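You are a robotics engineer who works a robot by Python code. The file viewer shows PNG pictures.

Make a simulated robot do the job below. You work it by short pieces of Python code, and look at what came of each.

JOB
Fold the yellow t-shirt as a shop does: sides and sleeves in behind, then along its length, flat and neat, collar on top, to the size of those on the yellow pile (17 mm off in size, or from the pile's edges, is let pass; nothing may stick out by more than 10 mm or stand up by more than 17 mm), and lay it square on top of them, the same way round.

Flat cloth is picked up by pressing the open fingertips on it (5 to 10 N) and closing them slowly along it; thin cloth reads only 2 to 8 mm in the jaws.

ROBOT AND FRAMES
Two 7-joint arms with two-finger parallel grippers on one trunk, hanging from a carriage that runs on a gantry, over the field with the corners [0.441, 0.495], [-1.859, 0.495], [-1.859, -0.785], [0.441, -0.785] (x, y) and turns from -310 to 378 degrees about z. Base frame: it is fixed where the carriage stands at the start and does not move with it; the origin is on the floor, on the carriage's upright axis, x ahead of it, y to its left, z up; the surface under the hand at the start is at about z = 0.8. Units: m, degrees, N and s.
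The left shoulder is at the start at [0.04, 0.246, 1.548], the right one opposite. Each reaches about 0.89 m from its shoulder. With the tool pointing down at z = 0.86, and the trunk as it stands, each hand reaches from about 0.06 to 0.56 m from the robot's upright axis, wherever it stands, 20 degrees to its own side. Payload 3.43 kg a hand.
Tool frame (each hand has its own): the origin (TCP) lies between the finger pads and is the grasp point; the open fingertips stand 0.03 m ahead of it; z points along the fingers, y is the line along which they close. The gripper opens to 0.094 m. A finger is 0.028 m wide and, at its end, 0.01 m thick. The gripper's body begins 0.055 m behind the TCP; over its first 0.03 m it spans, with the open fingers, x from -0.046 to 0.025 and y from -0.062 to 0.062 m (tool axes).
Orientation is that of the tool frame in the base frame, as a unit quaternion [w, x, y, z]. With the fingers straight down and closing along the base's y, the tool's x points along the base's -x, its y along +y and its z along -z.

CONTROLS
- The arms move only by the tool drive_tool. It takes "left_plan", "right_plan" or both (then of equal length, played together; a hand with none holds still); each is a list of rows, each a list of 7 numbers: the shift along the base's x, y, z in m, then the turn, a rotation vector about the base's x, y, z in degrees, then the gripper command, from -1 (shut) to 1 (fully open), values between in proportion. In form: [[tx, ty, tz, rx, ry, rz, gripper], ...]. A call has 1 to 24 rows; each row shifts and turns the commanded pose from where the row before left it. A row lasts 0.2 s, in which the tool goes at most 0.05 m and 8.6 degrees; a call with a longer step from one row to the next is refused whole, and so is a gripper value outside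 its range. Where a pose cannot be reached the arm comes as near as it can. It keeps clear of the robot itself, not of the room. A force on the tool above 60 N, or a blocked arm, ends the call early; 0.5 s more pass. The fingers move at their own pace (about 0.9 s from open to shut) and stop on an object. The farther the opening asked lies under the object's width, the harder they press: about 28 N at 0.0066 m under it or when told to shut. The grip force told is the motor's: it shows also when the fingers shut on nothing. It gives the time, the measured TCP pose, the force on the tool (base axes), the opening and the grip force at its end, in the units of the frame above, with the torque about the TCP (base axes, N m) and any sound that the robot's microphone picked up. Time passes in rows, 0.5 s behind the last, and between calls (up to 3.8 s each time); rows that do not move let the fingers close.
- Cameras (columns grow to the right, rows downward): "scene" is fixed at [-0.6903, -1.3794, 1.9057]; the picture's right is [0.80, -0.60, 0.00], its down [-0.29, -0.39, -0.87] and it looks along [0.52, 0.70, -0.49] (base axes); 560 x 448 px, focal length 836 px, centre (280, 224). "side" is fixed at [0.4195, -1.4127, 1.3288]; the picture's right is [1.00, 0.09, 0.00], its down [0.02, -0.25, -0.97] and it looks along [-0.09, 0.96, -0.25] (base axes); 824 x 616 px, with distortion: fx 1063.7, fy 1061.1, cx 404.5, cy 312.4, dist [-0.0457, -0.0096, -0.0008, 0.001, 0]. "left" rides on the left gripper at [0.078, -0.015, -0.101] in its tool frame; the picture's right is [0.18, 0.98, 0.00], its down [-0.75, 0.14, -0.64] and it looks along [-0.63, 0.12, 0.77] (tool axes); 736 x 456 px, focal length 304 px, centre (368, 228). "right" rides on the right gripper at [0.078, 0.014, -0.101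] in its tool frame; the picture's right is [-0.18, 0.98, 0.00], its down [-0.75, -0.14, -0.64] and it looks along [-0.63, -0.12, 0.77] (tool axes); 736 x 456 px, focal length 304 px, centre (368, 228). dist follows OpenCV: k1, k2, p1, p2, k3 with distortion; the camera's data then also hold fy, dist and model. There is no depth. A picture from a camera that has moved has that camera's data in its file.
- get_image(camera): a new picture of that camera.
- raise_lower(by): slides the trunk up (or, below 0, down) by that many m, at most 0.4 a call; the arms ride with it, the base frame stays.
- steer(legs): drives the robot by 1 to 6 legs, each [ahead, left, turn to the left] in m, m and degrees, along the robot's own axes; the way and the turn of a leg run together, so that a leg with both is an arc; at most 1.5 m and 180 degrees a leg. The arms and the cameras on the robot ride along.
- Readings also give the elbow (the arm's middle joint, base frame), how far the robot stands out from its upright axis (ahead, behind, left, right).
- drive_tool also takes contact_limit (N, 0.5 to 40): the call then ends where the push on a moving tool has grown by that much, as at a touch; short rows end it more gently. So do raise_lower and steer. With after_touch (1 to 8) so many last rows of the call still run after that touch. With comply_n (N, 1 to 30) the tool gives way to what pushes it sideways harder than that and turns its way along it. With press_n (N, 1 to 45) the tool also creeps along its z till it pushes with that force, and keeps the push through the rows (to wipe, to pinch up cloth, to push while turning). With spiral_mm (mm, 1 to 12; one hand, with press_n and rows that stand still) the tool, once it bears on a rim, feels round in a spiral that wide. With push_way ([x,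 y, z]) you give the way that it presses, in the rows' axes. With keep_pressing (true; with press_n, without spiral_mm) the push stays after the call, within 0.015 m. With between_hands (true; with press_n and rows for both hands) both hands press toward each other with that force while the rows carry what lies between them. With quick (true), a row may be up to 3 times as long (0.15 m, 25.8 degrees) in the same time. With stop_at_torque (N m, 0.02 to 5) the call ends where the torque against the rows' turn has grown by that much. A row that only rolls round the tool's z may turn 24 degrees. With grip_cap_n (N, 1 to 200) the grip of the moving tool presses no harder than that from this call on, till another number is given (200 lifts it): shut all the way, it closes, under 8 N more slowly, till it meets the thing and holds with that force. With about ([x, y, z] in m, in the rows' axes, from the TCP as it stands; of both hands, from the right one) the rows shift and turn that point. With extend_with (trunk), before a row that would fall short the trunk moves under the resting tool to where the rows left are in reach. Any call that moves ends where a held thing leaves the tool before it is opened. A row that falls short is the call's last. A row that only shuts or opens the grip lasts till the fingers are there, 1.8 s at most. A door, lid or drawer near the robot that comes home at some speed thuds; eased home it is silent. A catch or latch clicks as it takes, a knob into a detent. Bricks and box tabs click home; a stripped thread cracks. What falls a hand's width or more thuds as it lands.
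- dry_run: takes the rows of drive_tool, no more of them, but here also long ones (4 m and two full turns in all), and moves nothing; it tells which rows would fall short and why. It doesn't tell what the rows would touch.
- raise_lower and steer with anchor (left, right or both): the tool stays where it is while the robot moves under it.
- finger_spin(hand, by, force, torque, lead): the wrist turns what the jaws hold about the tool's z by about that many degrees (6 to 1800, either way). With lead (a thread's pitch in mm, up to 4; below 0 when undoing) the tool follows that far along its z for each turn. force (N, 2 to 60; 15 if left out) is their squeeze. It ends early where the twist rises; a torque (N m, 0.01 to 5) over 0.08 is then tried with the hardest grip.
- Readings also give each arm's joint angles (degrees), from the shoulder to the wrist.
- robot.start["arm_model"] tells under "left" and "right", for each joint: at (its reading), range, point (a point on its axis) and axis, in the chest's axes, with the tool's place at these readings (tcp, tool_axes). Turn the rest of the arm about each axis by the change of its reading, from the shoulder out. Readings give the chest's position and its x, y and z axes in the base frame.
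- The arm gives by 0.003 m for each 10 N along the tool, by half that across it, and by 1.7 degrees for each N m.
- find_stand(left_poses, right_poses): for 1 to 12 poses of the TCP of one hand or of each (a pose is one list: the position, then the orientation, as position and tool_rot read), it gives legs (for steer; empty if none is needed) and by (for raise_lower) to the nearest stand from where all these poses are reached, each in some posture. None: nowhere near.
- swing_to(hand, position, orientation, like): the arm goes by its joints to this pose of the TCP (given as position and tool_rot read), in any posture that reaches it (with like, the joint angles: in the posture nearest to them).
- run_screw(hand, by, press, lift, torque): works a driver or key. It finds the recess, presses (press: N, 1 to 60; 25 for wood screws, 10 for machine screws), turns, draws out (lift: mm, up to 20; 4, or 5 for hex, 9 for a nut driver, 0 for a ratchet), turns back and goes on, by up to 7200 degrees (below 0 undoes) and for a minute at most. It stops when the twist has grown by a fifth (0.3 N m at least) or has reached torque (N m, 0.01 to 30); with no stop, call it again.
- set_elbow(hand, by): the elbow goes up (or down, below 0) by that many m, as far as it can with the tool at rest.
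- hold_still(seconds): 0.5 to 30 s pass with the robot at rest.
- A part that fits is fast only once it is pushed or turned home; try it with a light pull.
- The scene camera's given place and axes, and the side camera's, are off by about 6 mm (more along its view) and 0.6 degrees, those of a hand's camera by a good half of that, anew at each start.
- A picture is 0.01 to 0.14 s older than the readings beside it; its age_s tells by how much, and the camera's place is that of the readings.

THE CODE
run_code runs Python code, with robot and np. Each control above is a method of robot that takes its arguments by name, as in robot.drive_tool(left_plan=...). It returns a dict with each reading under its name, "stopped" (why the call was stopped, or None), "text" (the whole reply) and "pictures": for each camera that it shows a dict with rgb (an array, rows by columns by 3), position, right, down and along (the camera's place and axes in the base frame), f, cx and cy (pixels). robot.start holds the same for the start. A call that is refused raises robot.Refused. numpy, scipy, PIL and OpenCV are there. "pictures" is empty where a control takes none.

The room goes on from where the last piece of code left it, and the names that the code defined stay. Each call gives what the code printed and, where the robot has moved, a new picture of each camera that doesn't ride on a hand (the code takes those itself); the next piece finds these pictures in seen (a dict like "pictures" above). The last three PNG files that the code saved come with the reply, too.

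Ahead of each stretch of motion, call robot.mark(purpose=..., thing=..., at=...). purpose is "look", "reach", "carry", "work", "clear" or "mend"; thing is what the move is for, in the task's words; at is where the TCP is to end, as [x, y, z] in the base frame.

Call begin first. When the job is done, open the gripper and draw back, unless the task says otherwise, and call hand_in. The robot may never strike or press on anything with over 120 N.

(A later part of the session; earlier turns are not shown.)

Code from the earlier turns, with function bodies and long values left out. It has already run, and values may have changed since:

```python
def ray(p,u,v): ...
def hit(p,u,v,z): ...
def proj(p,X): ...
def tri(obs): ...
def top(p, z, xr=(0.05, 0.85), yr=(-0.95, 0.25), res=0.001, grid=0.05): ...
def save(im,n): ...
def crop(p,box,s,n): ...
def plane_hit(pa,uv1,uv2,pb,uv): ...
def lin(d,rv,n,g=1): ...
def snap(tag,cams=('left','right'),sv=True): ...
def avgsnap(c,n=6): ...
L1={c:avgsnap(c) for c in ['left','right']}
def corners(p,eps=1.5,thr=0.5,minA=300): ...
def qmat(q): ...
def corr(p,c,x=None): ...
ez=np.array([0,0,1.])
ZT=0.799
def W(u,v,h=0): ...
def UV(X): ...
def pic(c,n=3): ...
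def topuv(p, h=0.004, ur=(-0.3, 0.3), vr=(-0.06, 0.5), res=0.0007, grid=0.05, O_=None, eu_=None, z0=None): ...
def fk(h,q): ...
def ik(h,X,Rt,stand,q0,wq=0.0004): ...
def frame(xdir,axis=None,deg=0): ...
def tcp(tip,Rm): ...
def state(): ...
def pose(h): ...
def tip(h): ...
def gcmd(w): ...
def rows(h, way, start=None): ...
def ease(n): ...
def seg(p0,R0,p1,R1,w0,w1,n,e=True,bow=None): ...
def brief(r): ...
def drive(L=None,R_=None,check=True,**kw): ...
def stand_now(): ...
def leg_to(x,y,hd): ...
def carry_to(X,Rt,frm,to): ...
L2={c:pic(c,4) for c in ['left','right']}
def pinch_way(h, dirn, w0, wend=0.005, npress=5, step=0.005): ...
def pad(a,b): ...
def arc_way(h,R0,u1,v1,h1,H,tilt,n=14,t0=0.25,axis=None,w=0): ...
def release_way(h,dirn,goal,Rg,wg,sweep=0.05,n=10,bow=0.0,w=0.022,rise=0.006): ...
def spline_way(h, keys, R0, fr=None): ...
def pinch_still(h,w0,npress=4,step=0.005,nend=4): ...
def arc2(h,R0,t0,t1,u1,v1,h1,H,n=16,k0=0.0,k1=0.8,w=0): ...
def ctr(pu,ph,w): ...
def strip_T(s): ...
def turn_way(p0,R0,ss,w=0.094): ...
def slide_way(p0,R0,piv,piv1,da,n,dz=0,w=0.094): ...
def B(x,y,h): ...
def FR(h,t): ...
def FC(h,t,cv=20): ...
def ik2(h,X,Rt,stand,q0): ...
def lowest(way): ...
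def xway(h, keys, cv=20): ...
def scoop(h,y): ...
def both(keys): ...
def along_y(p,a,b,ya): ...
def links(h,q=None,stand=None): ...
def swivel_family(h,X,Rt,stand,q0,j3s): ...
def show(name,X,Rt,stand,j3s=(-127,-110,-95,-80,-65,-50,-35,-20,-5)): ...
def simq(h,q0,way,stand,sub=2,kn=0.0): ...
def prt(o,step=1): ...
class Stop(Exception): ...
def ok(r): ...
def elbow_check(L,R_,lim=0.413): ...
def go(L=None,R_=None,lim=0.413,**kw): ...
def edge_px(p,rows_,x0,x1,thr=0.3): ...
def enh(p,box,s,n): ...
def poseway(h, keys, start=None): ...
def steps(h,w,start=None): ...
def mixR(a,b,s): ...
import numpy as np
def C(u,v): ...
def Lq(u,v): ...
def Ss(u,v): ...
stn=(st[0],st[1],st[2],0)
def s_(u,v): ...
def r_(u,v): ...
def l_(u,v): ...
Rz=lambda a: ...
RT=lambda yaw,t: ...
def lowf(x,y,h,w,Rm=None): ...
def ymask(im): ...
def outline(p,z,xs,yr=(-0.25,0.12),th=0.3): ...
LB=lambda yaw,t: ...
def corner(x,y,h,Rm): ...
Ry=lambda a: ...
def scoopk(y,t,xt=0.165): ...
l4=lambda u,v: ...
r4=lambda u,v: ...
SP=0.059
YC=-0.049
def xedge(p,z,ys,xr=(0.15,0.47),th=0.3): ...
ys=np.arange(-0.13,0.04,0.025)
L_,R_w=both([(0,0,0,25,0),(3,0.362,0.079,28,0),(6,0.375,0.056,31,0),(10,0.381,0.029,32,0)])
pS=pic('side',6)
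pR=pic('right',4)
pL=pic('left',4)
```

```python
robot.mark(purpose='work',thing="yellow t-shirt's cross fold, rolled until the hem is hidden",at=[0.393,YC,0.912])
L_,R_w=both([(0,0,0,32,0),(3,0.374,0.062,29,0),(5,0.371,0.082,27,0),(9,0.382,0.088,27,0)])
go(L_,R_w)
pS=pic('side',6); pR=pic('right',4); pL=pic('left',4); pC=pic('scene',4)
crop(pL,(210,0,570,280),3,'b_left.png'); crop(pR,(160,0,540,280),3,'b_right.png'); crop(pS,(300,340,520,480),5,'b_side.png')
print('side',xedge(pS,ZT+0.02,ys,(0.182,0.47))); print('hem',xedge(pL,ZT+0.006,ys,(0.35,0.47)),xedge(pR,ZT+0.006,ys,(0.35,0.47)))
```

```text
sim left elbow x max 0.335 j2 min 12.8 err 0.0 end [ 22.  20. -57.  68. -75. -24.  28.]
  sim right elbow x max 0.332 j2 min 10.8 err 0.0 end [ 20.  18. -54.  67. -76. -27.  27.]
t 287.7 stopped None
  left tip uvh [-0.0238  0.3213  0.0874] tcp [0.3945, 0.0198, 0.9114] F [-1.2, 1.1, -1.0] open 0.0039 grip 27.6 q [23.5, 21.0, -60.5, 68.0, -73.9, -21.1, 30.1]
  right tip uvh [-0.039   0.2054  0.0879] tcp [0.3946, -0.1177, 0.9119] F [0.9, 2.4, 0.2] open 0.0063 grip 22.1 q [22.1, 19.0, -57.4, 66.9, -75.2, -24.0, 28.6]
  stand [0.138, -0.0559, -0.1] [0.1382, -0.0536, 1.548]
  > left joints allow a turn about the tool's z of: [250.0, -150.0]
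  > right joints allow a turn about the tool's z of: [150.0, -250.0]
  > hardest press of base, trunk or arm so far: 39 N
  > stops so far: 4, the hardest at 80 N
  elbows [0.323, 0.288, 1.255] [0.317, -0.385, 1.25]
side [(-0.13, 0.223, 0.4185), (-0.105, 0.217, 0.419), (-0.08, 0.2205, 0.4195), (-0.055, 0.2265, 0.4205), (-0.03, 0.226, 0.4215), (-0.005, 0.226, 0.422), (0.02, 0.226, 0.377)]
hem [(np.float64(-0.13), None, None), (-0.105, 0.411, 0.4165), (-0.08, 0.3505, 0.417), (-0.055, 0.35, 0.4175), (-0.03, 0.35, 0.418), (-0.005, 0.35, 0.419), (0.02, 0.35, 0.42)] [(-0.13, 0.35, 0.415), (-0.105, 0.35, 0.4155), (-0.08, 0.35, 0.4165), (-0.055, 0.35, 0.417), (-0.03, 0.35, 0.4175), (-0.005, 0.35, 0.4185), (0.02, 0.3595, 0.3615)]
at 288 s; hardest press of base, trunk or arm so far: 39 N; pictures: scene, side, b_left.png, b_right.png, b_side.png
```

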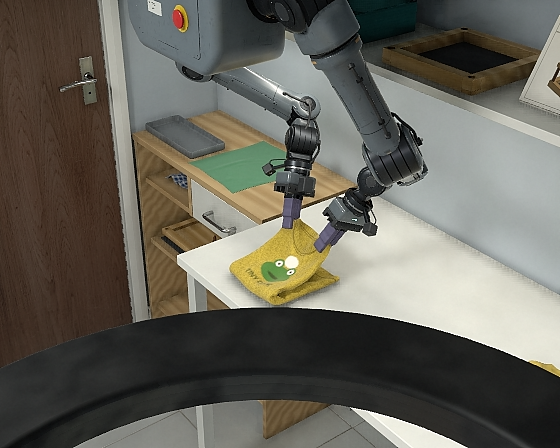

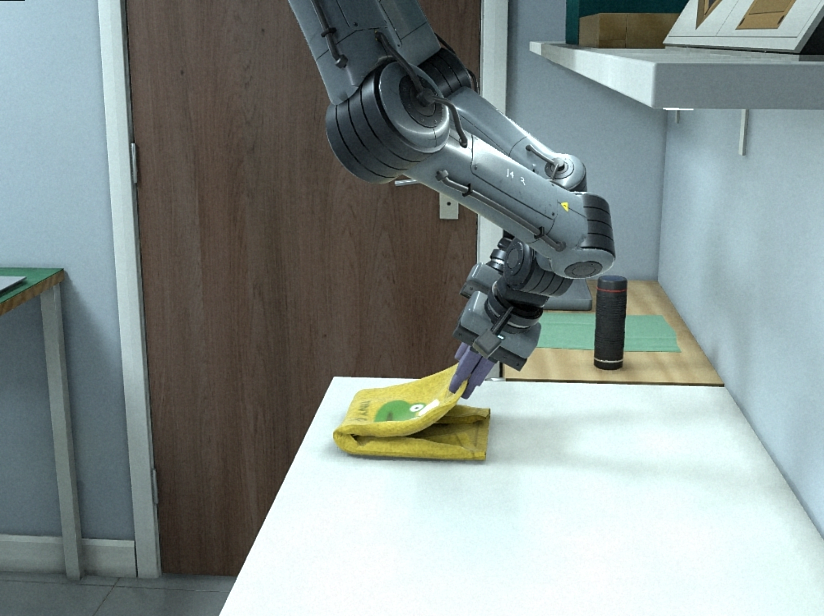

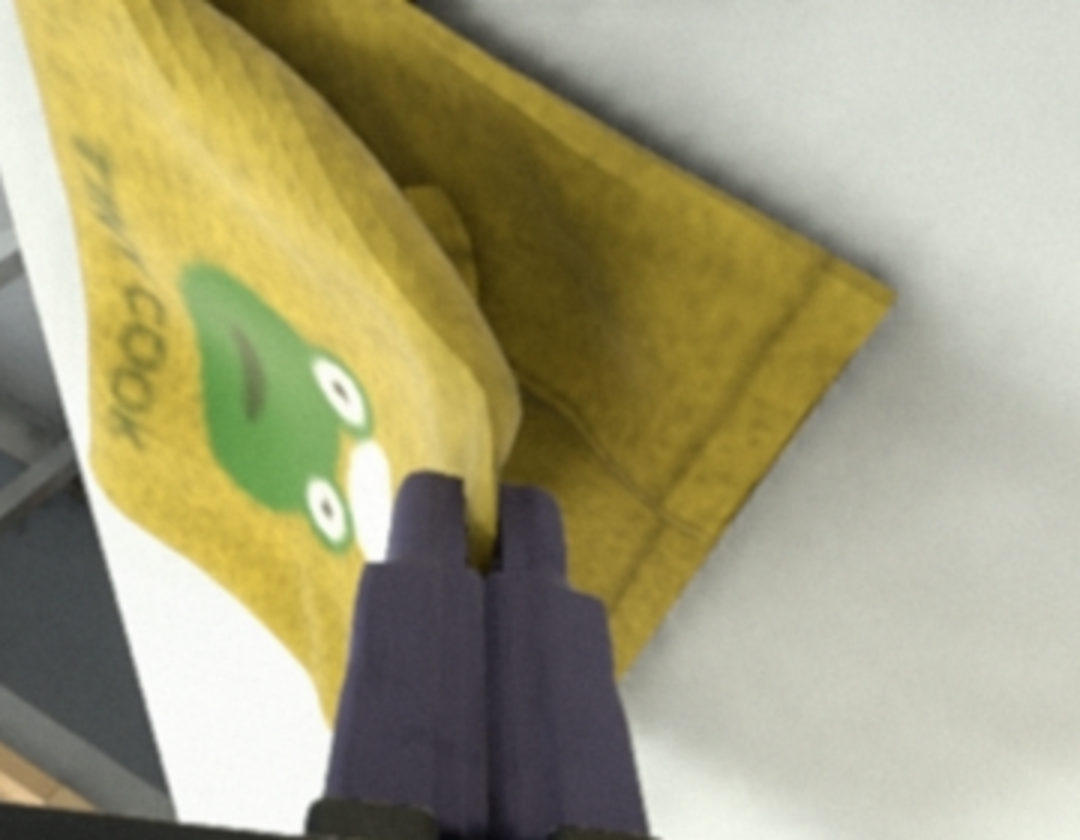

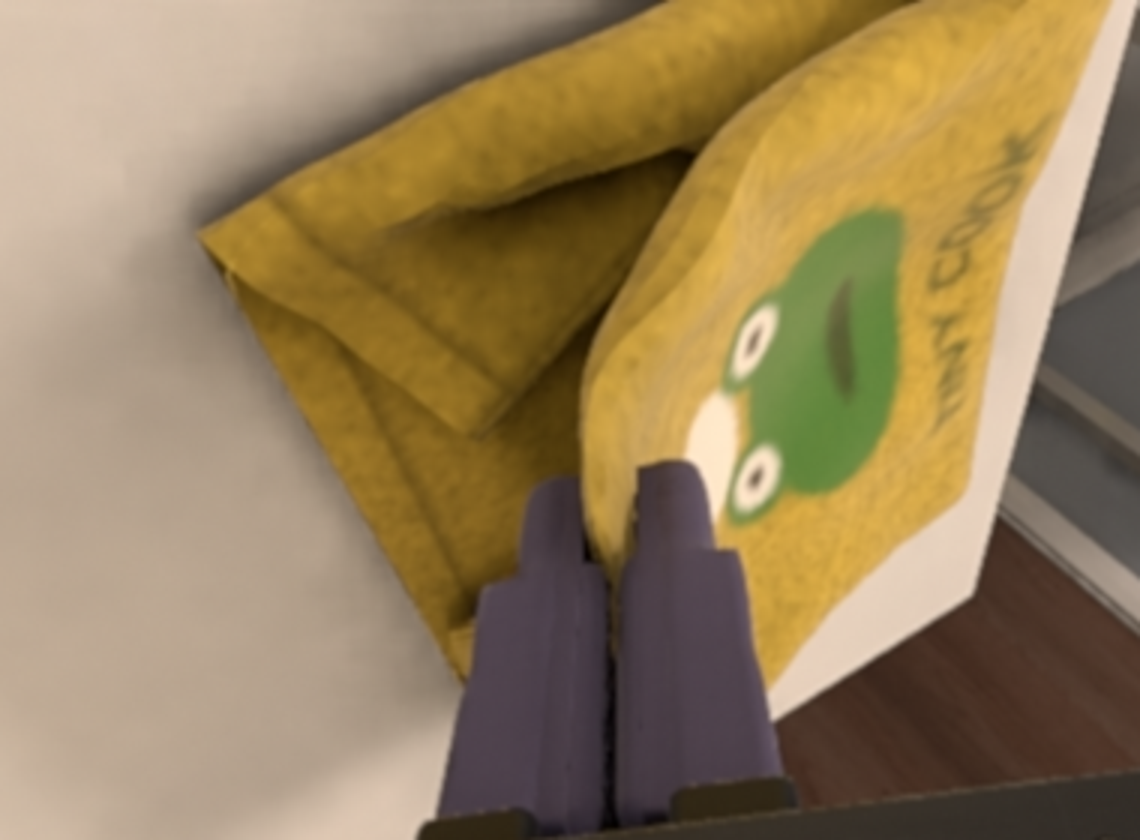

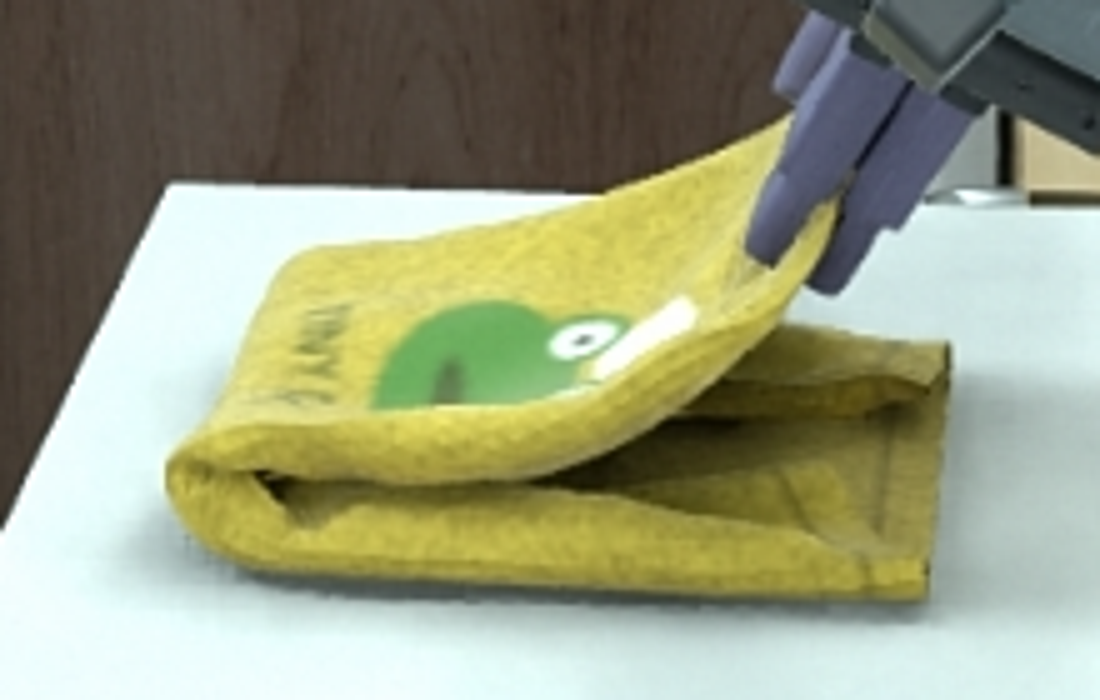

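```python
robot.mark(purpose='work',thing="yellow t-shirt's collar, laid down",at=[0.409,YC,0.853])
ways={}
for h,sg in (('left',1),('right',-1)):
    X=tip(h); y=YC+sg*SP
    ways[h]=xway(h,[(0,X[0],X[1],X[2]-ZT,27,0),(3,0.390+0.001*sg,y,0.062,29,0),(7,0.3945+0.0015*sg,y,0.028,31,0)])
go(ways['left'],ways['right'])
pS=pic('side',6); pR=pic('right',4); pL=pic('left',4); pC=pic('scene',4)
crop(pL,(130,0,520,280),3,'b_left.png'); crop(pR,(230,0,620,280),3,'b_right.png'); crop(pS,(300,360,520,480),5,'b_side.png')
print('side',xedge(pS,ZT+0.02,ys,(0.182,0.47))); print('hem',xedge(pL,ZT+0.006,ys,(0.35,0.47))[-3:],xedge(pR,ZT+0.006,ys,(0.35,0.47))[:3])
```

```text
sim left elbow x max 0.359 j2 min 8.4 err 0.0 end [ 30.   8. -66.  35. -69. -12.  14.]
  sim right elbow x max 0.354 j2 min 7.2 err 0.0 end [ 29.   7. -62.  35. -70. -15.  13.]
t 289.7 stopped None
  left tip uvh [-0.0087  0.3197  0.0284] tcp [0.4111, 0.0203, 0.8516] F [0.5, -0.8, 1.5] open 0.0039 grip 28.1 q [29.8, 8.6, -65.2, 35.5, -69.3, -12.0, 14.0]
  right tip uvh [-0.0281  0.2028  0.0273] tcp [0.4073, -0.1188, 0.8505] F [0.4, 1.0, 0.6] open 0.0063 grip 22.3 q [28.5, 7.3, -61.9, 35.0, -69.5, -15.8, 13.1]
  stand [0.1379, -0.0559, -0.1] [0.1381, -0.0536, 1.548]
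  > left joints allow a turn about the tool's z of: [240.0, -220.0]
  > right joints allow a turn about the tool's z of: [220.0, -250.0]
  > hardest press of base, trunk or arm so far: 39 N
  > stops so far: 4, the hardest at 80 N
  elbows [0.358, 0.215, 1.26] [0.353, -0.316, 1.257]
side [(-0.13, 0.227, 0.418), (-0.105, 0.2205, 0.419), (-0.08, 0.2205, 0.4035), (-0.055, 0.2265, 0.3805), (-0.03, 0.226, 0.3835), (-0.005, 0.2275, 0.3885), (0.02, 0.228, 0.3915)]
hem [(-0.03, 0.35, 0.3685), (-0.005, 0.35, 0.42), (0.02, 0.35, 0.421)] [(-0.13, 0.35, 0.415), (-0.105, 0.35, 0.416), (-0.08, 0.35, 0.39)]
at 290 s; hardest press of base, trunk or arm so far: 39 N; pictures: scene, side, b_left.png, b_right.png, b_side.png
```

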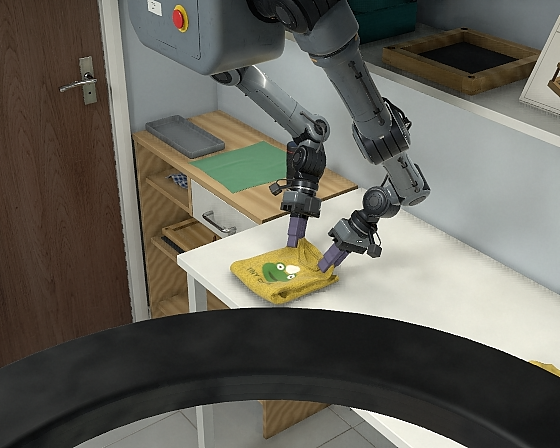

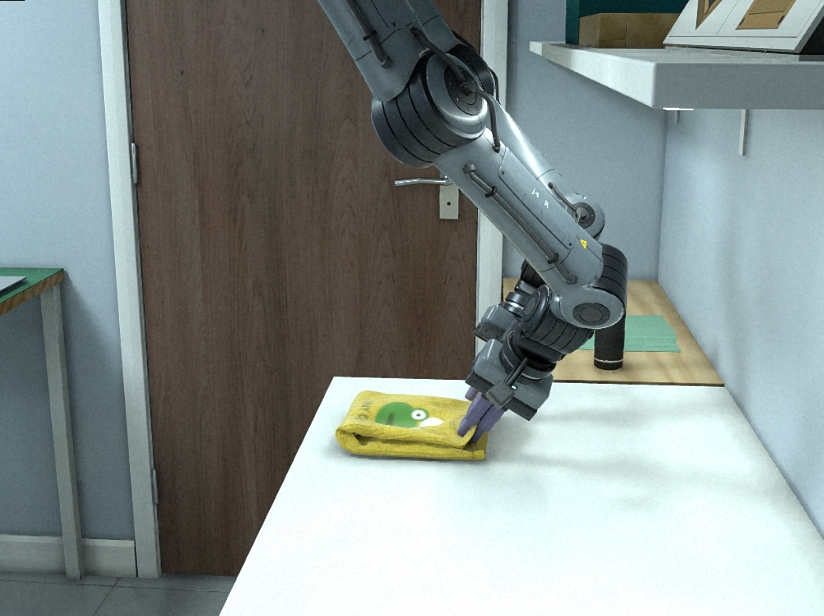

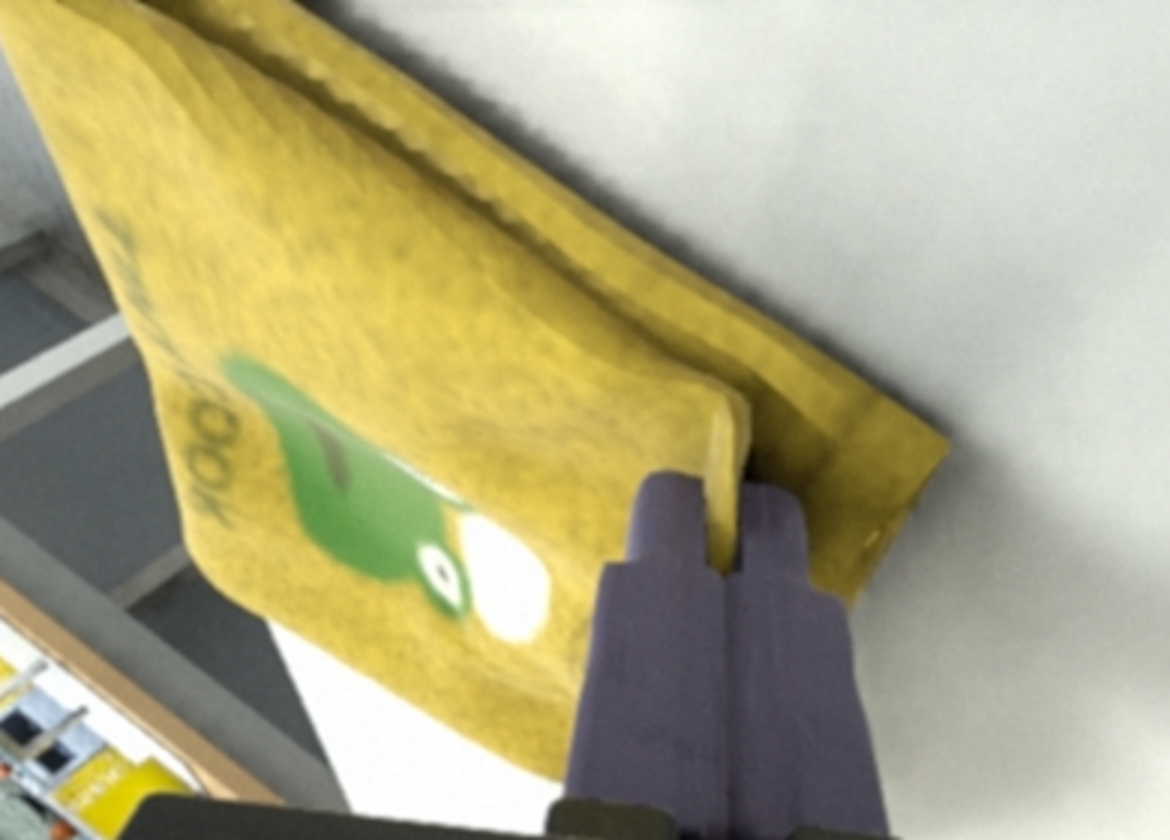

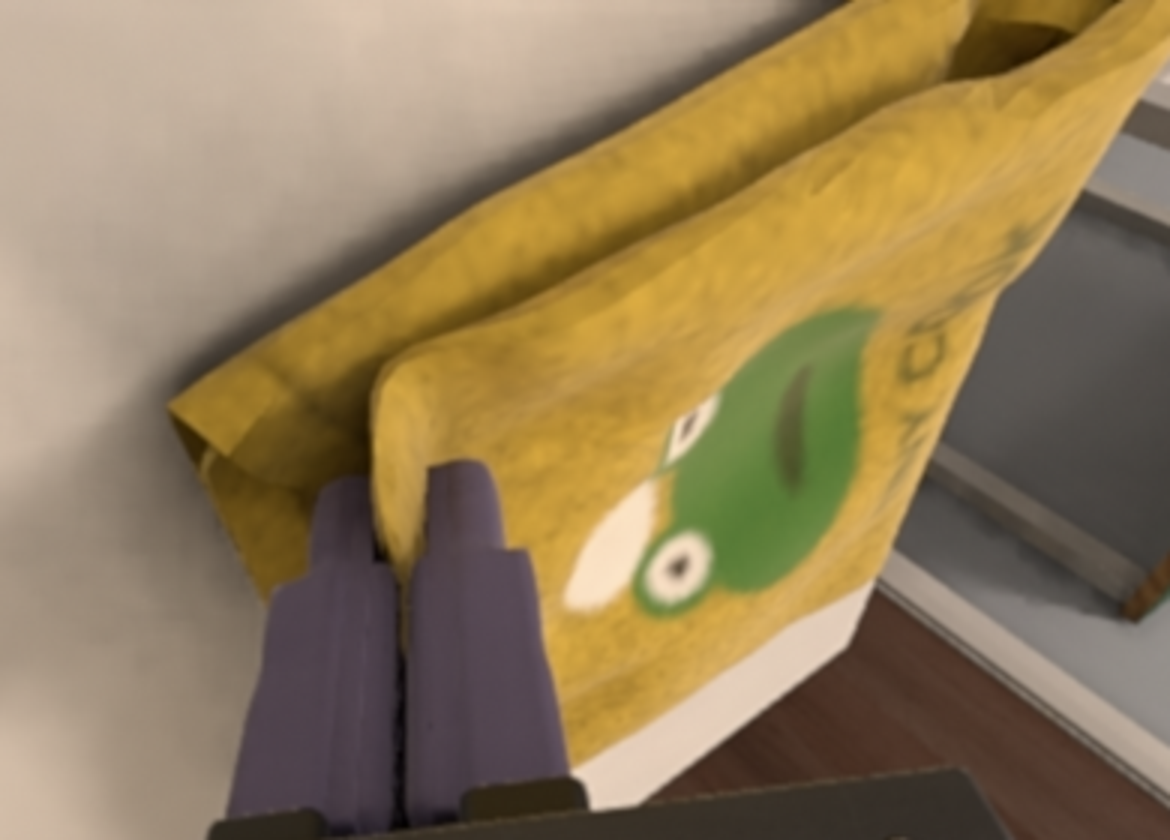

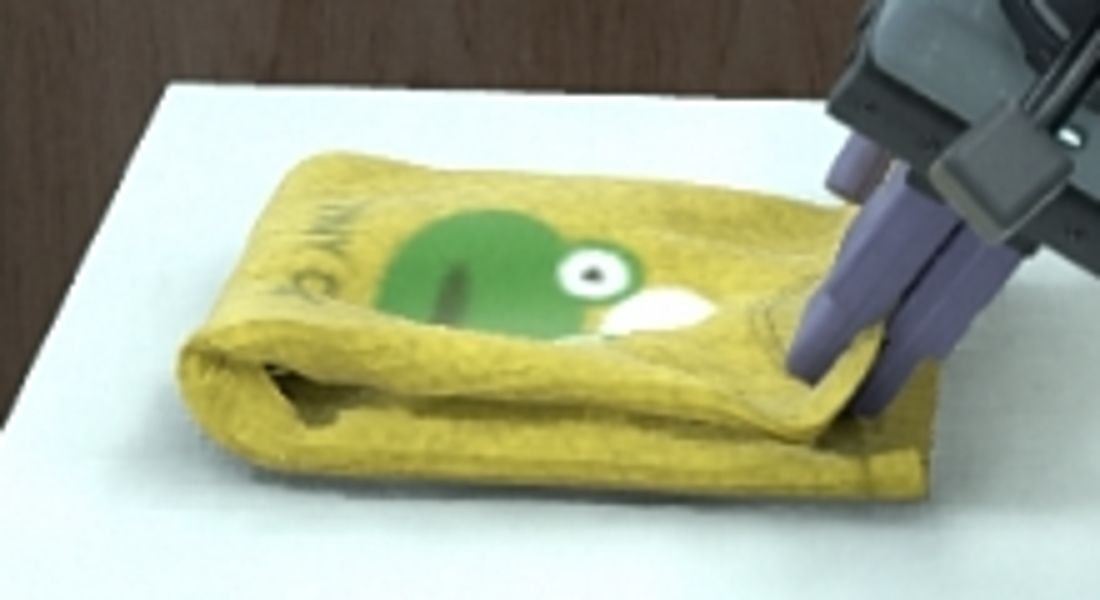

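```python
robot.mark(purpose='clear',thing="yellow t-shirt's collar",at=[0.455,YC,0.90])
ways={}
for h,sg in (('left',1),('right',-1)):
    X=tip(h); y=YC+sg*SP; x0,h0=X[0],X[2]-ZT
    ways[h]=poseway(h,[0,(1,B(x0-0.002,y,h0+0.002),FC(h,31),0.018),(2,B(x0-0.006,y,h0+0.004),FC(h,31),0.024),(3,B(x0-0.004,y,h0+0.005),FC(h,29),0.024),
        (6,B(x0+0.022,y,0.031),FC(h,19),0.024),(9,B(x0+0.052,y,0.025),FC(h,10),0.024),(11,B(x0+0.066,y,0.03),FC(h,6),0.026),(14,B(x0+0.05,y+sg*0.004,0.08),FC(h,2,17),0.04),(21,B(0.30,YC+sg*0.068,0.10),FC(h,0,8),0.06)])
    print(steps(h,ways[h]),lowest(ways[h])); prt(simq(h,state()[h+'_joint angles'],ways[h],stn),3)
go(ways['left'],ways['right'])
pS=pic('side',6); pR=pic('right',4); pL=pic('left',4); pC=pic('scene',4)
save(np.hstack([top(pL,ZT+0.025,(0.16,0.5),(-0.2,0.1),0.0005),top(pR,ZT+0.025,(0.16,0.5),(-0.2,0.1),0.0005)]),'b_top.png'); crop(pS,(310,370,530,480),5,'b_side.png'); crop(pC,(215,225,365,320),7,'b_scene.png')
```

```text
(np.float64(0.0307), np.float64(3.33)) [0.017 0.017 0.019 0.019 0.019 0.019 0.018 0.017 0.016 0.019 0.023 0.037 0.06  0.075 0.08  0.085 0.089 0.093 0.095 0.097 0.098]
    [ 29.   9. -65.  37. -70. -13.  15.] 0.0 [0.356 0.219 1.259]
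    [ 26.  15. -64.  50. -66. -17.  18.] 0.0 [0.338 0.251 1.253]
    [ 24.  18. -65.  58. -57. -21.  16.] 0.0 [0.327 0.272 1.252]
    [ 24.  20. -66.  62. -49. -23.  12.] 0.0 [0.322 0.283 1.253]
    [ 22.  26. -65.  78. -49. -32.  17.] 0.0 [0.307 0.318 1.259]
    [ 19.  30. -66.  89. -50. -41.  23.] 0.0 [0.29  0.338 1.261]
    [ 14.  33. -70.  99. -47. -51.  26.] 0.0 [0.262 0.352 1.259]
    [ 11.  35. -76. 104. -39. -58.  26.] 0.0 [0.24  0.362 1.259]
(np.float64(0.0298), np.float64(3.33)) [0.015 0.016 0.017 0.018 0.019 0.019 0.018 0.017 0.016 0.019 0.023 0.037 0.06  0.075 0.08  0.085 0.089 0.093 0.095 0.097 0.098]
    [ 28.   8. -62.  36. -70. -16.  13.] 0.0 [ 0.351 -0.319  1.256]
    [ 25.  13. -61.  49. -66. -20.  16.] 0.0 [ 0.331 -0.351  1.248]
    [ 23.  17. -62.  58. -58. -24.  14.] 0.0 [ 0.32  -0.373  1.247]
    [ 22.  19. -63.  62. -50. -26.  10.] 0.0 [ 0.315 -0.384  1.248]
    [ 20.  25. -63.  78. -49. -34.  16.] 0.0 [ 0.299 -0.418  1.253]
    [ 17.  28. -64.  89. -50. -43.  21.] 0.0 [ 0.281 -0.437  1.254]
    [ 12.  31. -68.  98. -47. -52.  25.] 0.0 [ 0.253 -0.451  1.253]
    [  9.  33. -74. 104. -39. -59.  24.] 0.0 [ 0.232 -0.461  1.253]
  sim left elbow x max 0.356 j2 min 9.2 err 0.0 end [ 11.  35. -76. 104. -39. -58.  26.]
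  sim right elbow x max 0.351 j2 min 7.8 err 0.0 end [  9.  33. -74. 104. -39. -59.  24.]
t 294.9 stopped None
  left tip uvh [-0.1034  0.3413  0.0999] tcp [0.2998, 0.023, 0.9286] F [-1.3, 0.8, -0.7] open 0.06 grip 0.0 q [9.5, 35.0, -75.3, 104.5, -38.3, -58.5, 24.3]
  right tip uvh [-0.1204  0.2065  0.1005] tcp [0.3007, -0.1212, 0.9292] F [0.2, 1.6, -0.6] open 0.06 grip 0.1 q [7.8, 33.3, -72.9, 103.8, -39.0, -59.5, 22.4]
  stand [0.138, -0.0558, -0.1] [0.1384, -0.0537, 1.548]
  > left joints allow a turn about the tool's z of: [250.0, -240.0]
  > right joints allow a turn about the tool's z of: [230.0, -260.0]
  > hardest press of base, trunk or arm so far: 39 N
  > stops so far: 4, the hardest at 80 N
  elbows [0.235, 0.362, 1.258] [0.227, -0.461, 1.253]
at 295 s; hardest press of base, trunk or arm so far: 39 N; pictures: scene, side, b_top.png, b_side.png, b_scene.png
```

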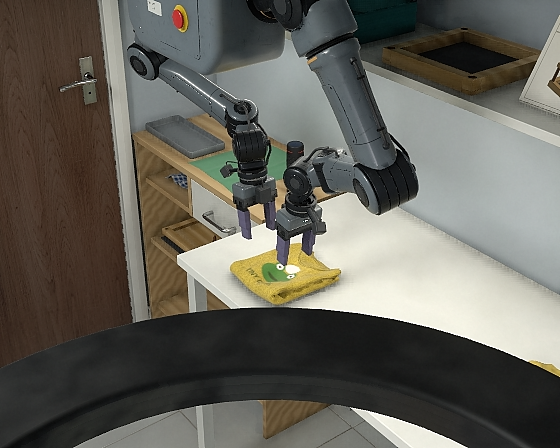

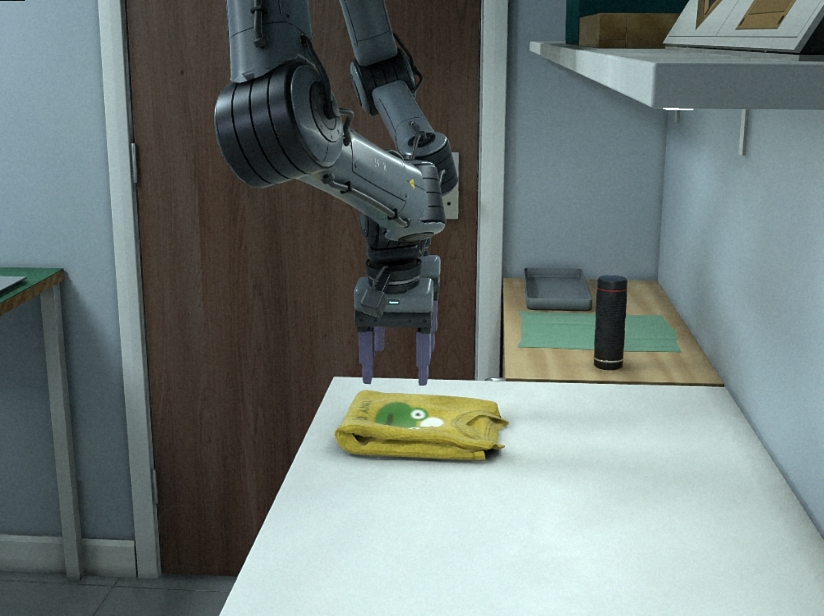

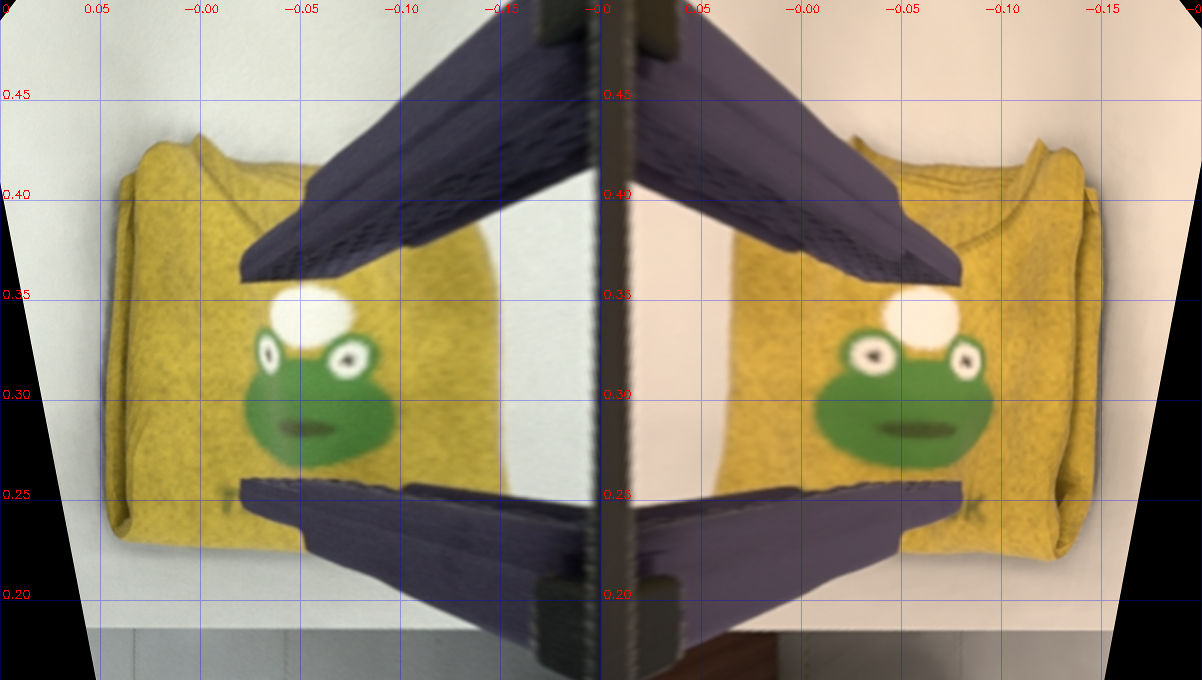

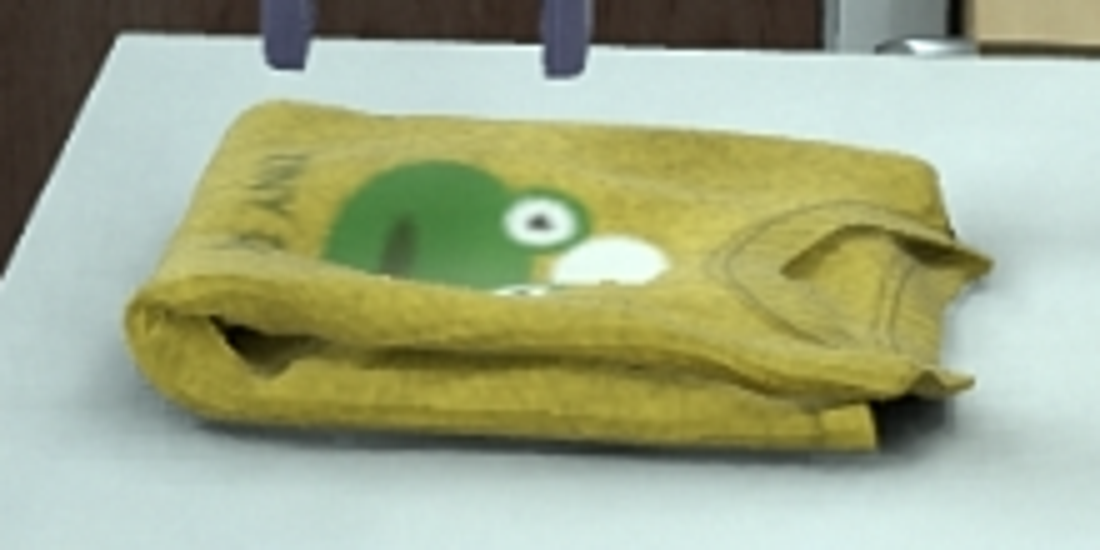

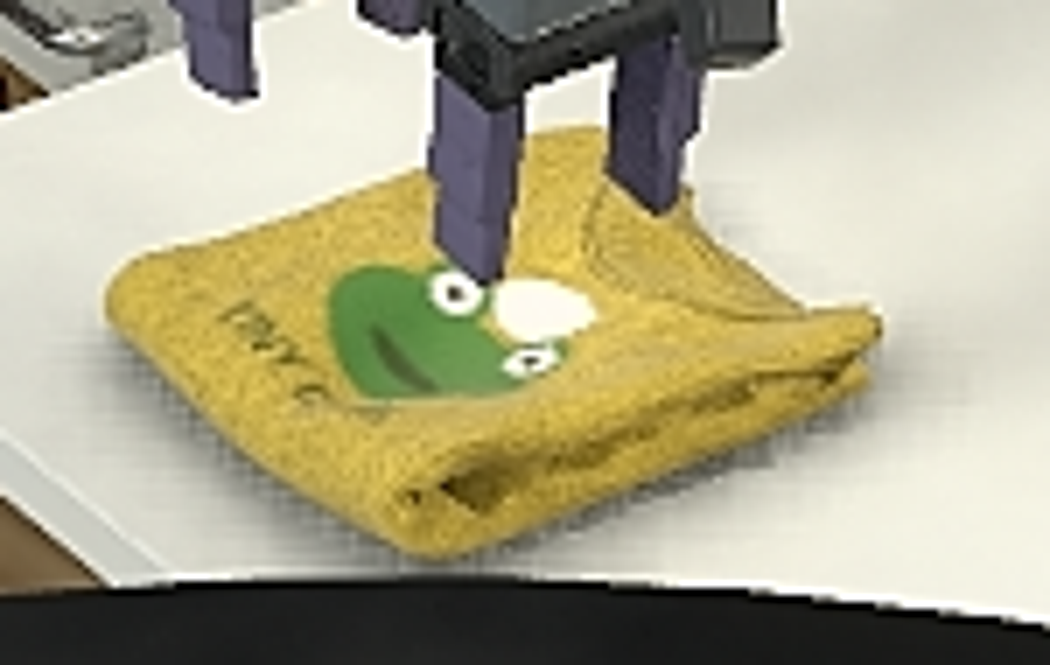

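```python
crop(pL,(200,40,560,290),3,'b_left.png'); crop(pR,(180,40,540,290),3,'b_right.png')
def viaTop(p,col,row,z=0.025,x1=0.5,y1=0.1,res=0.0005):
    X=B(x1-row*res,y1-col*res,z); u,v=proj(p,X); return (p,u,v)
s5=lambda u,v:(pS,310+u/5,370+v/5); c7=lambda u,v:(pC,215+u/7,225+v/7)
T=lambda n,o:print(n,(tri(o)[0]-[0,0,ZT]).round(4),[e.tolist() for e in tri(o)[1]])
T('L neck',[viaTop(pL,198,133),viaTop(pR,853-601,135),s5(992,262)])
T('R neck',[viaTop(pR,1040-601,139),s5(975,381)])
T('eye L',[viaTop(pL,268,354),viaTop(pR,874-601,356),s5(540,221),c7(456,294)])
T('eye R',[viaTop(pL,348,360),viaTop(pR,967-601,360),c7(532,361)])
T('mouth',[viaTop(pL,307,429),viaTop(pR,917-601,430),c7(402,362)])
T('sun',[viaTop(pL,311,316),viaTop(pR,921-601,317),c7(543,311)])
T('R kink',[viaTop(pR,1056-601,556),s5(132,310),c7(400,515)])
T('R shoulder',[viaTop(pR,1068-601,150),s5(912,365)])
T('hem R',[viaTop(pR,1097-601,189),s5(874,425)])
```

```text
L neck [ 0.4476 -0.009   0.0066] [[0.5, -0.8], [-1.4, -0.3], [-0.9, -0.2]]
R neck [ 0.4422 -0.1121  0.0111] [[-1.1, 1.0], [-0.6, 0.6]]
eye L [ 0.323  -0.0344  0.0236] [[-0.2, -0.7], [-0.6, 0.8], [-1.2, 0.6], [0.5, -0.3]]
eye R [ 0.3207 -0.079   0.0196] [[-0.2, -0.3], [0.5, 0.3], [0.3, -0.0]]
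mouth [ 0.2846 -0.0553  0.0218] [[-0.9, -1.0], [0.5, 0.1], [0.6, -0.2]]
sun [ 0.3421 -0.0577  0.0215] [[-0.7, -0.9], [0.3, -0.6], [0.4, -0.4]]
R kink [ 0.2246 -0.1313  0.0303] [[-1.3, -2.2], [-0.9, 1.7], [-0.4, -1.5]]
R shoulder [ 0.4263 -0.1328  0.0238] [[-0.4, 0.4], [-0.2, 0.2]]
hem R [ 0.4161 -0.1425  0.0104] [[-1.6, 1.3], [-0.9, 0.6]]
at 295 s; hardest press of base, trunk or arm so far: 39 N; pictures: b_left.png, b_right.png
```

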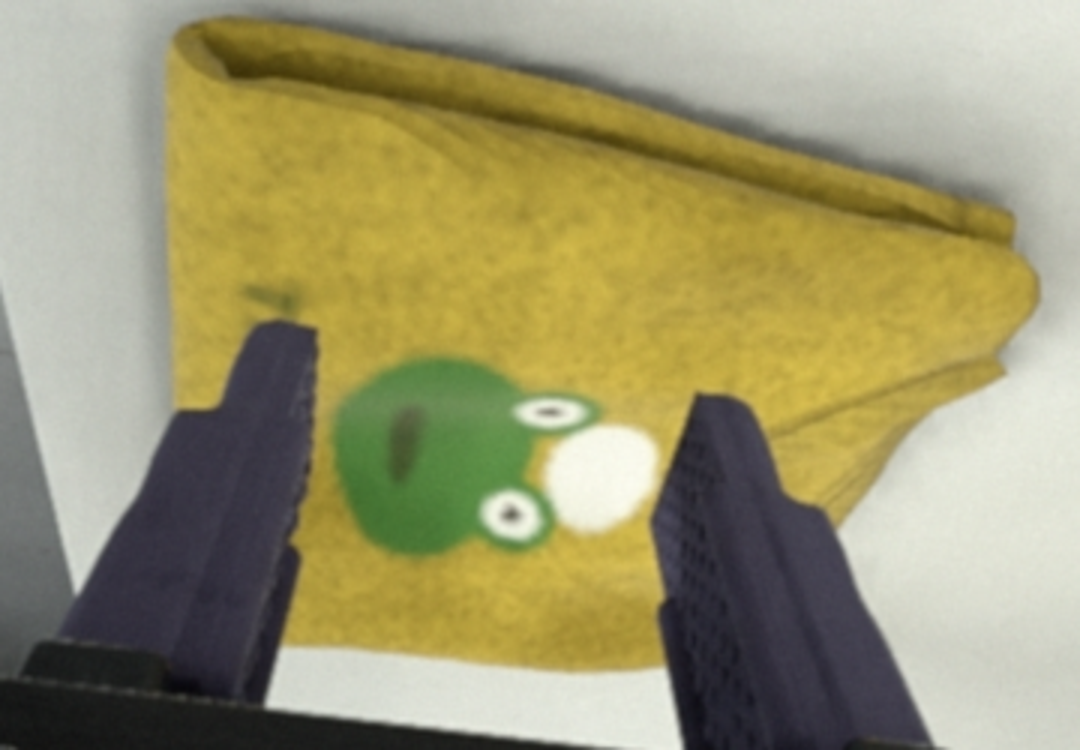

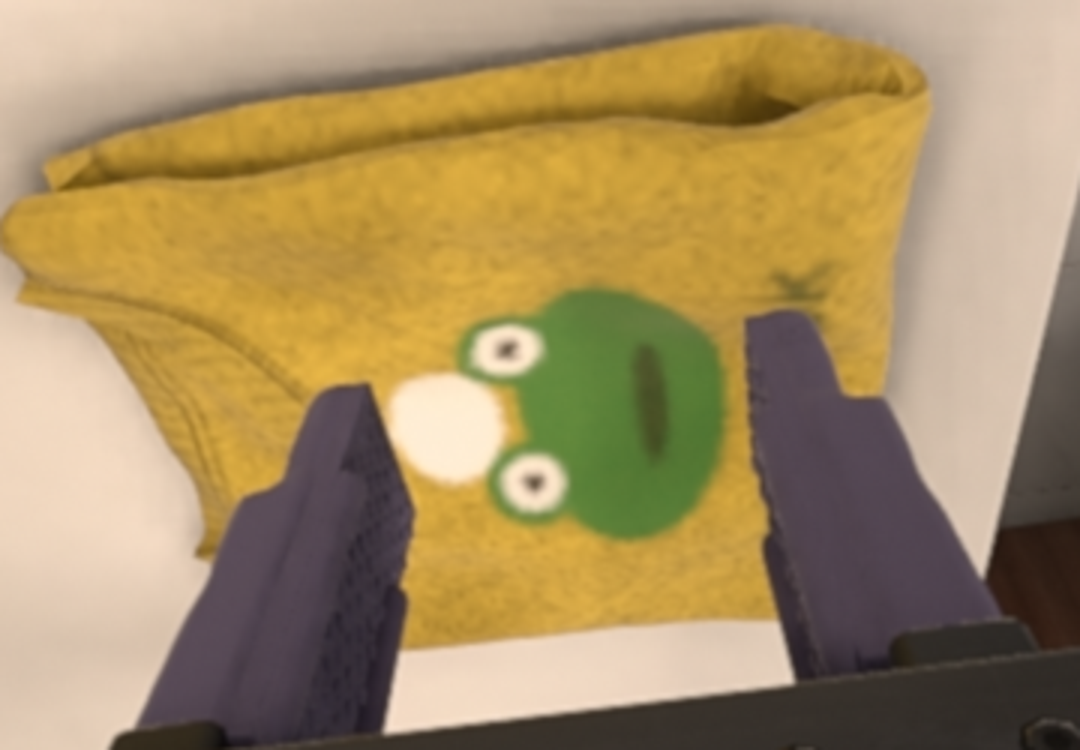

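```python
xs=np.arange(0.24,0.42,0.02)
for a,b,c,d in zip(outline(pL,ZT+0.009,xs),outline(pR,ZT+0.009,xs),outline(pS,ZT+0.003,xs),outline(pS,ZT+0.03,xs)): print(*[float(v) for v in (a[0],a[2],b[1],round(a[2]-b[1],4),c[1],d[2])])
print(xedge(pL,ZT+0.02,[0.03,0.01,-0.01,-0.03],(0.19,0.47)),xedge(pR,ZT+0.02,[-0.13,-0.11,-0.09,-0.07],(0.19,0.47)))
# pile size from the stored picture, for comparison
p=L1['right']
P=lambda u,v,z=0.845: hit(p,250+u/4,40+v/4,z)
for z in (0.84,0.85):
    a={k:P(u,v,z) for k,(u,v) in dict(nr=(112,400),nl=(660,125),fl=(865,672),fr=(410,826),tl=(782,740),tr=(530,826),nm=(390,212)).items()}
    e=np.array([np.cos(np.radians(14.8)),np.sin(np.radians(14.8)),0]); f=np.array([-e[1],e[0],0])
    print(z,{k:(round(float((v-a['nm'])@e),3),round(float((v-a['nm'])@f),3)) for k,v in a.items()},a['nm'].round(3))
```

```text
0.24 0.0405 -0.137 0.1775 -0.124 0.043
0.26 0.0415 -0.141 0.1825 -0.1315 0.0395
0.28 0.0415 -0.1415 0.183 -0.133 0.033
0.3 0.042 -0.1425 0.1845 -0.1345 0.033
0.32 0.0405 -0.143 0.1835 -0.136 0.0315
0.34 0.0385 -0.144 0.1825 -0.137 0.0305
0.36 0.037 -0.146 0.183 -0.1395 0.029
0.38 0.036 -0.1455 0.1815 -0.1385 0.0255
0.4 0.035 -0.1445 0.1795 -0.138 0.02
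[(0.03, 0.228, 0.418), (0.01, 0.226, 0.432), (-0.01, 0.225, 0.4305), (-0.03, 0.2245, 0.421)] [(-0.13, 0.2215, 0.4295), (-0.11, 0.22, 0.4245), (-0.09, 0.2225, 0.42), (-0.07, 0.222, 0.4215)]
0.84 {'nr': (0.011, -0.101), 'nl': (0.011, 0.074), 'fl': (0.21, 0.079), 'fr': (0.207, -0.101), 'tl': (0.228, 0.044), 'tr': (0.227, -0.059), 'nm': (0.0, 0.0)} [ 0.306 -0.772  0.84 ]
0.85 {'nr': (0.011, -0.098), 'nl': (0.011, 0.072), 'fl': (0.204, 0.077), 'fr': (0.201, -0.098), 'tl': (0.221, 0.042), 'tr': (0.221, -0.057), 'nm': (0.0, 0.0)} [ 0.303 -0.771  0.85 ]
at 295 s; hardest press of base, trunk or arm so far: 39 N; pictures: none, as the robot has not moved
```

```python
robot.mark(purpose='work',thing="yellow t-shirt's cross fold, pressed flat",at=[0.237,-0.122,0.845])
ways={}
for h,y,dx in (('left',0.021,0.003),('right',-0.118,-0.002)):
    Rm=FC(h,0,8)
    ways[h]=poseway(h,[0.06,(4,B(0.252+dx,y,0.058),Rm,0.014),(6,B(0.248+dx,y,0.04),Rm,0.014),(9,B(0.24+dx,y,0.02),Rm,0.014),(11,B(0.238+dx,y,0.0145),Rm,0.014),(13,B(0.238+dx,y,0.0145),Rm,0.014)])
    print(steps(h,ways[h]),lowest(ways[h]))
go(ways['left'],ways['right'])
p1=pic('side',3); crop(p1,(300,370,520,480),5,'b_side0.png')
ways={}
for h,y in (('left',0.016),('right',-0.116)):
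    Rm=FC(h,0,8); X=tip(h)
    ways[h]=poseway(h,[0.014,(3,X+0.04*ez,Rm,0.014),(8,B(0.322,y,0.075),Rm,0.04)])
go(ways['left'],ways['right'])
pS=pic('side',6); pR=pic('right',4); pL=pic('left',4); pC=pic('scene',4)
save(np.hstack([top(pL,ZT+0.02,(0.16,0.5),(-0.2,0.1),0.0005),top(pR,ZT+0.02,(0.16,0.5),(-0.2,0.1),0.0005)]),'b_top.png'); crop(pS,(300,370,520,480),5,'b_side.png')
```

```text
(np.float64(0.0197), np.float64(0.09)) [0.087 0.076 0.066 0.056 0.047 0.038 0.03  0.023 0.018 0.014 0.013 0.013 0.013]
(np.float64(0.0217), np.float64(0.05)) [0.087 0.076 0.066 0.056 0.047 0.038 0.03  0.023 0.018 0.014 0.013 0.013 0.013]
  sim left elbow x max 0.233 j2 min 31.2 err 0.0 end [  9.  31. -90.  90. -14. -50.  12.]
  sim right elbow x max 0.225 j2 min 29.9 err 0.0 end [  8.  30. -90.  89. -13. -51.  11.]
t 297.6 stopped None
  left tip uvh [-0.1618  0.3515  0.015 ] tcp [0.2408, 0.0254, 0.8437] F [0.4, 0.1, 1.7] open 0.0144 grip 0.0 q [9.5, 31.2, -90.6, 89.7, -14.2, -49.7, 12.5]
  right tip uvh [-0.1847  0.2143  0.0148] tcp [0.236, -0.1219, 0.8435] F [1.6, 0.8, 1.4] open 0.0138 grip 0.0 q [8.3, 29.8, -90.0, 89.1, -12.8, -50.5, 11.0]
  stand [0.138, -0.0559, -0.1] [0.1383, -0.0537, 1.5484]
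  > left joints allow a turn about the tool's z of: [240.0, -210.0]
  > right joints allow a turn about the tool's z of: [200.0, -240.0]
  > hardest press of base, trunk or arm so far: 39 N
  > stops so far: 4, the hardest at 80 N
  elbows [0.229, 0.341, 1.246] [0.222, -0.441, 1.242]
  sim left elbow x max 0.25 j2 min 32.3 err 0.0 end [ 12.  32. -76.  97. -37. -54.  22.]
  sim right elbow x max 0.242 j2 min 31.0 err 0.0 end [ 10.  31. -74.  97. -37. -55.  20.]
t 300.6 stopped None
  left tip uvh [-0.0819  0.3354  0.075 ] tcp [0.3222, 0.0201, 0.9037] F [-0.6, -0.3, -0.4] open 0.0405 grip 0.1 q [12.0, 32.2, -75.7, 97.3, -37.9, -53.9, 22.5]
  right tip uvh [-0.1002  0.2044  0.0746] tcp [0.3212, -0.1205, 0.9033] F [0.9, 1.4, 0.0] open 0.0399 grip 0.1 q [10.2, 30.8, -73.6, 96.7, -37.6, -55.7, 20.5]
  stand [0.1379, -0.0559, -0.1] [0.138, -0.0536, 1.5487]
  > left joints allow a turn about the tool's z of: [250.0, -230.0]
  > right joints allow a turn about the tool's z of: [220.0, -250.0]
  > hardest press of base, trunk or arm so far: 39 N
  > stops so far: 4, the hardest at 80 N
  elbows [0.249, 0.347, 1.254] [0.241, -0.448, 1.249]
at 301 s; hardest press of base, trunk or arm so far: 39 N; pictures: scene, side, b_side0.png, b_top.png, b_side.png
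```

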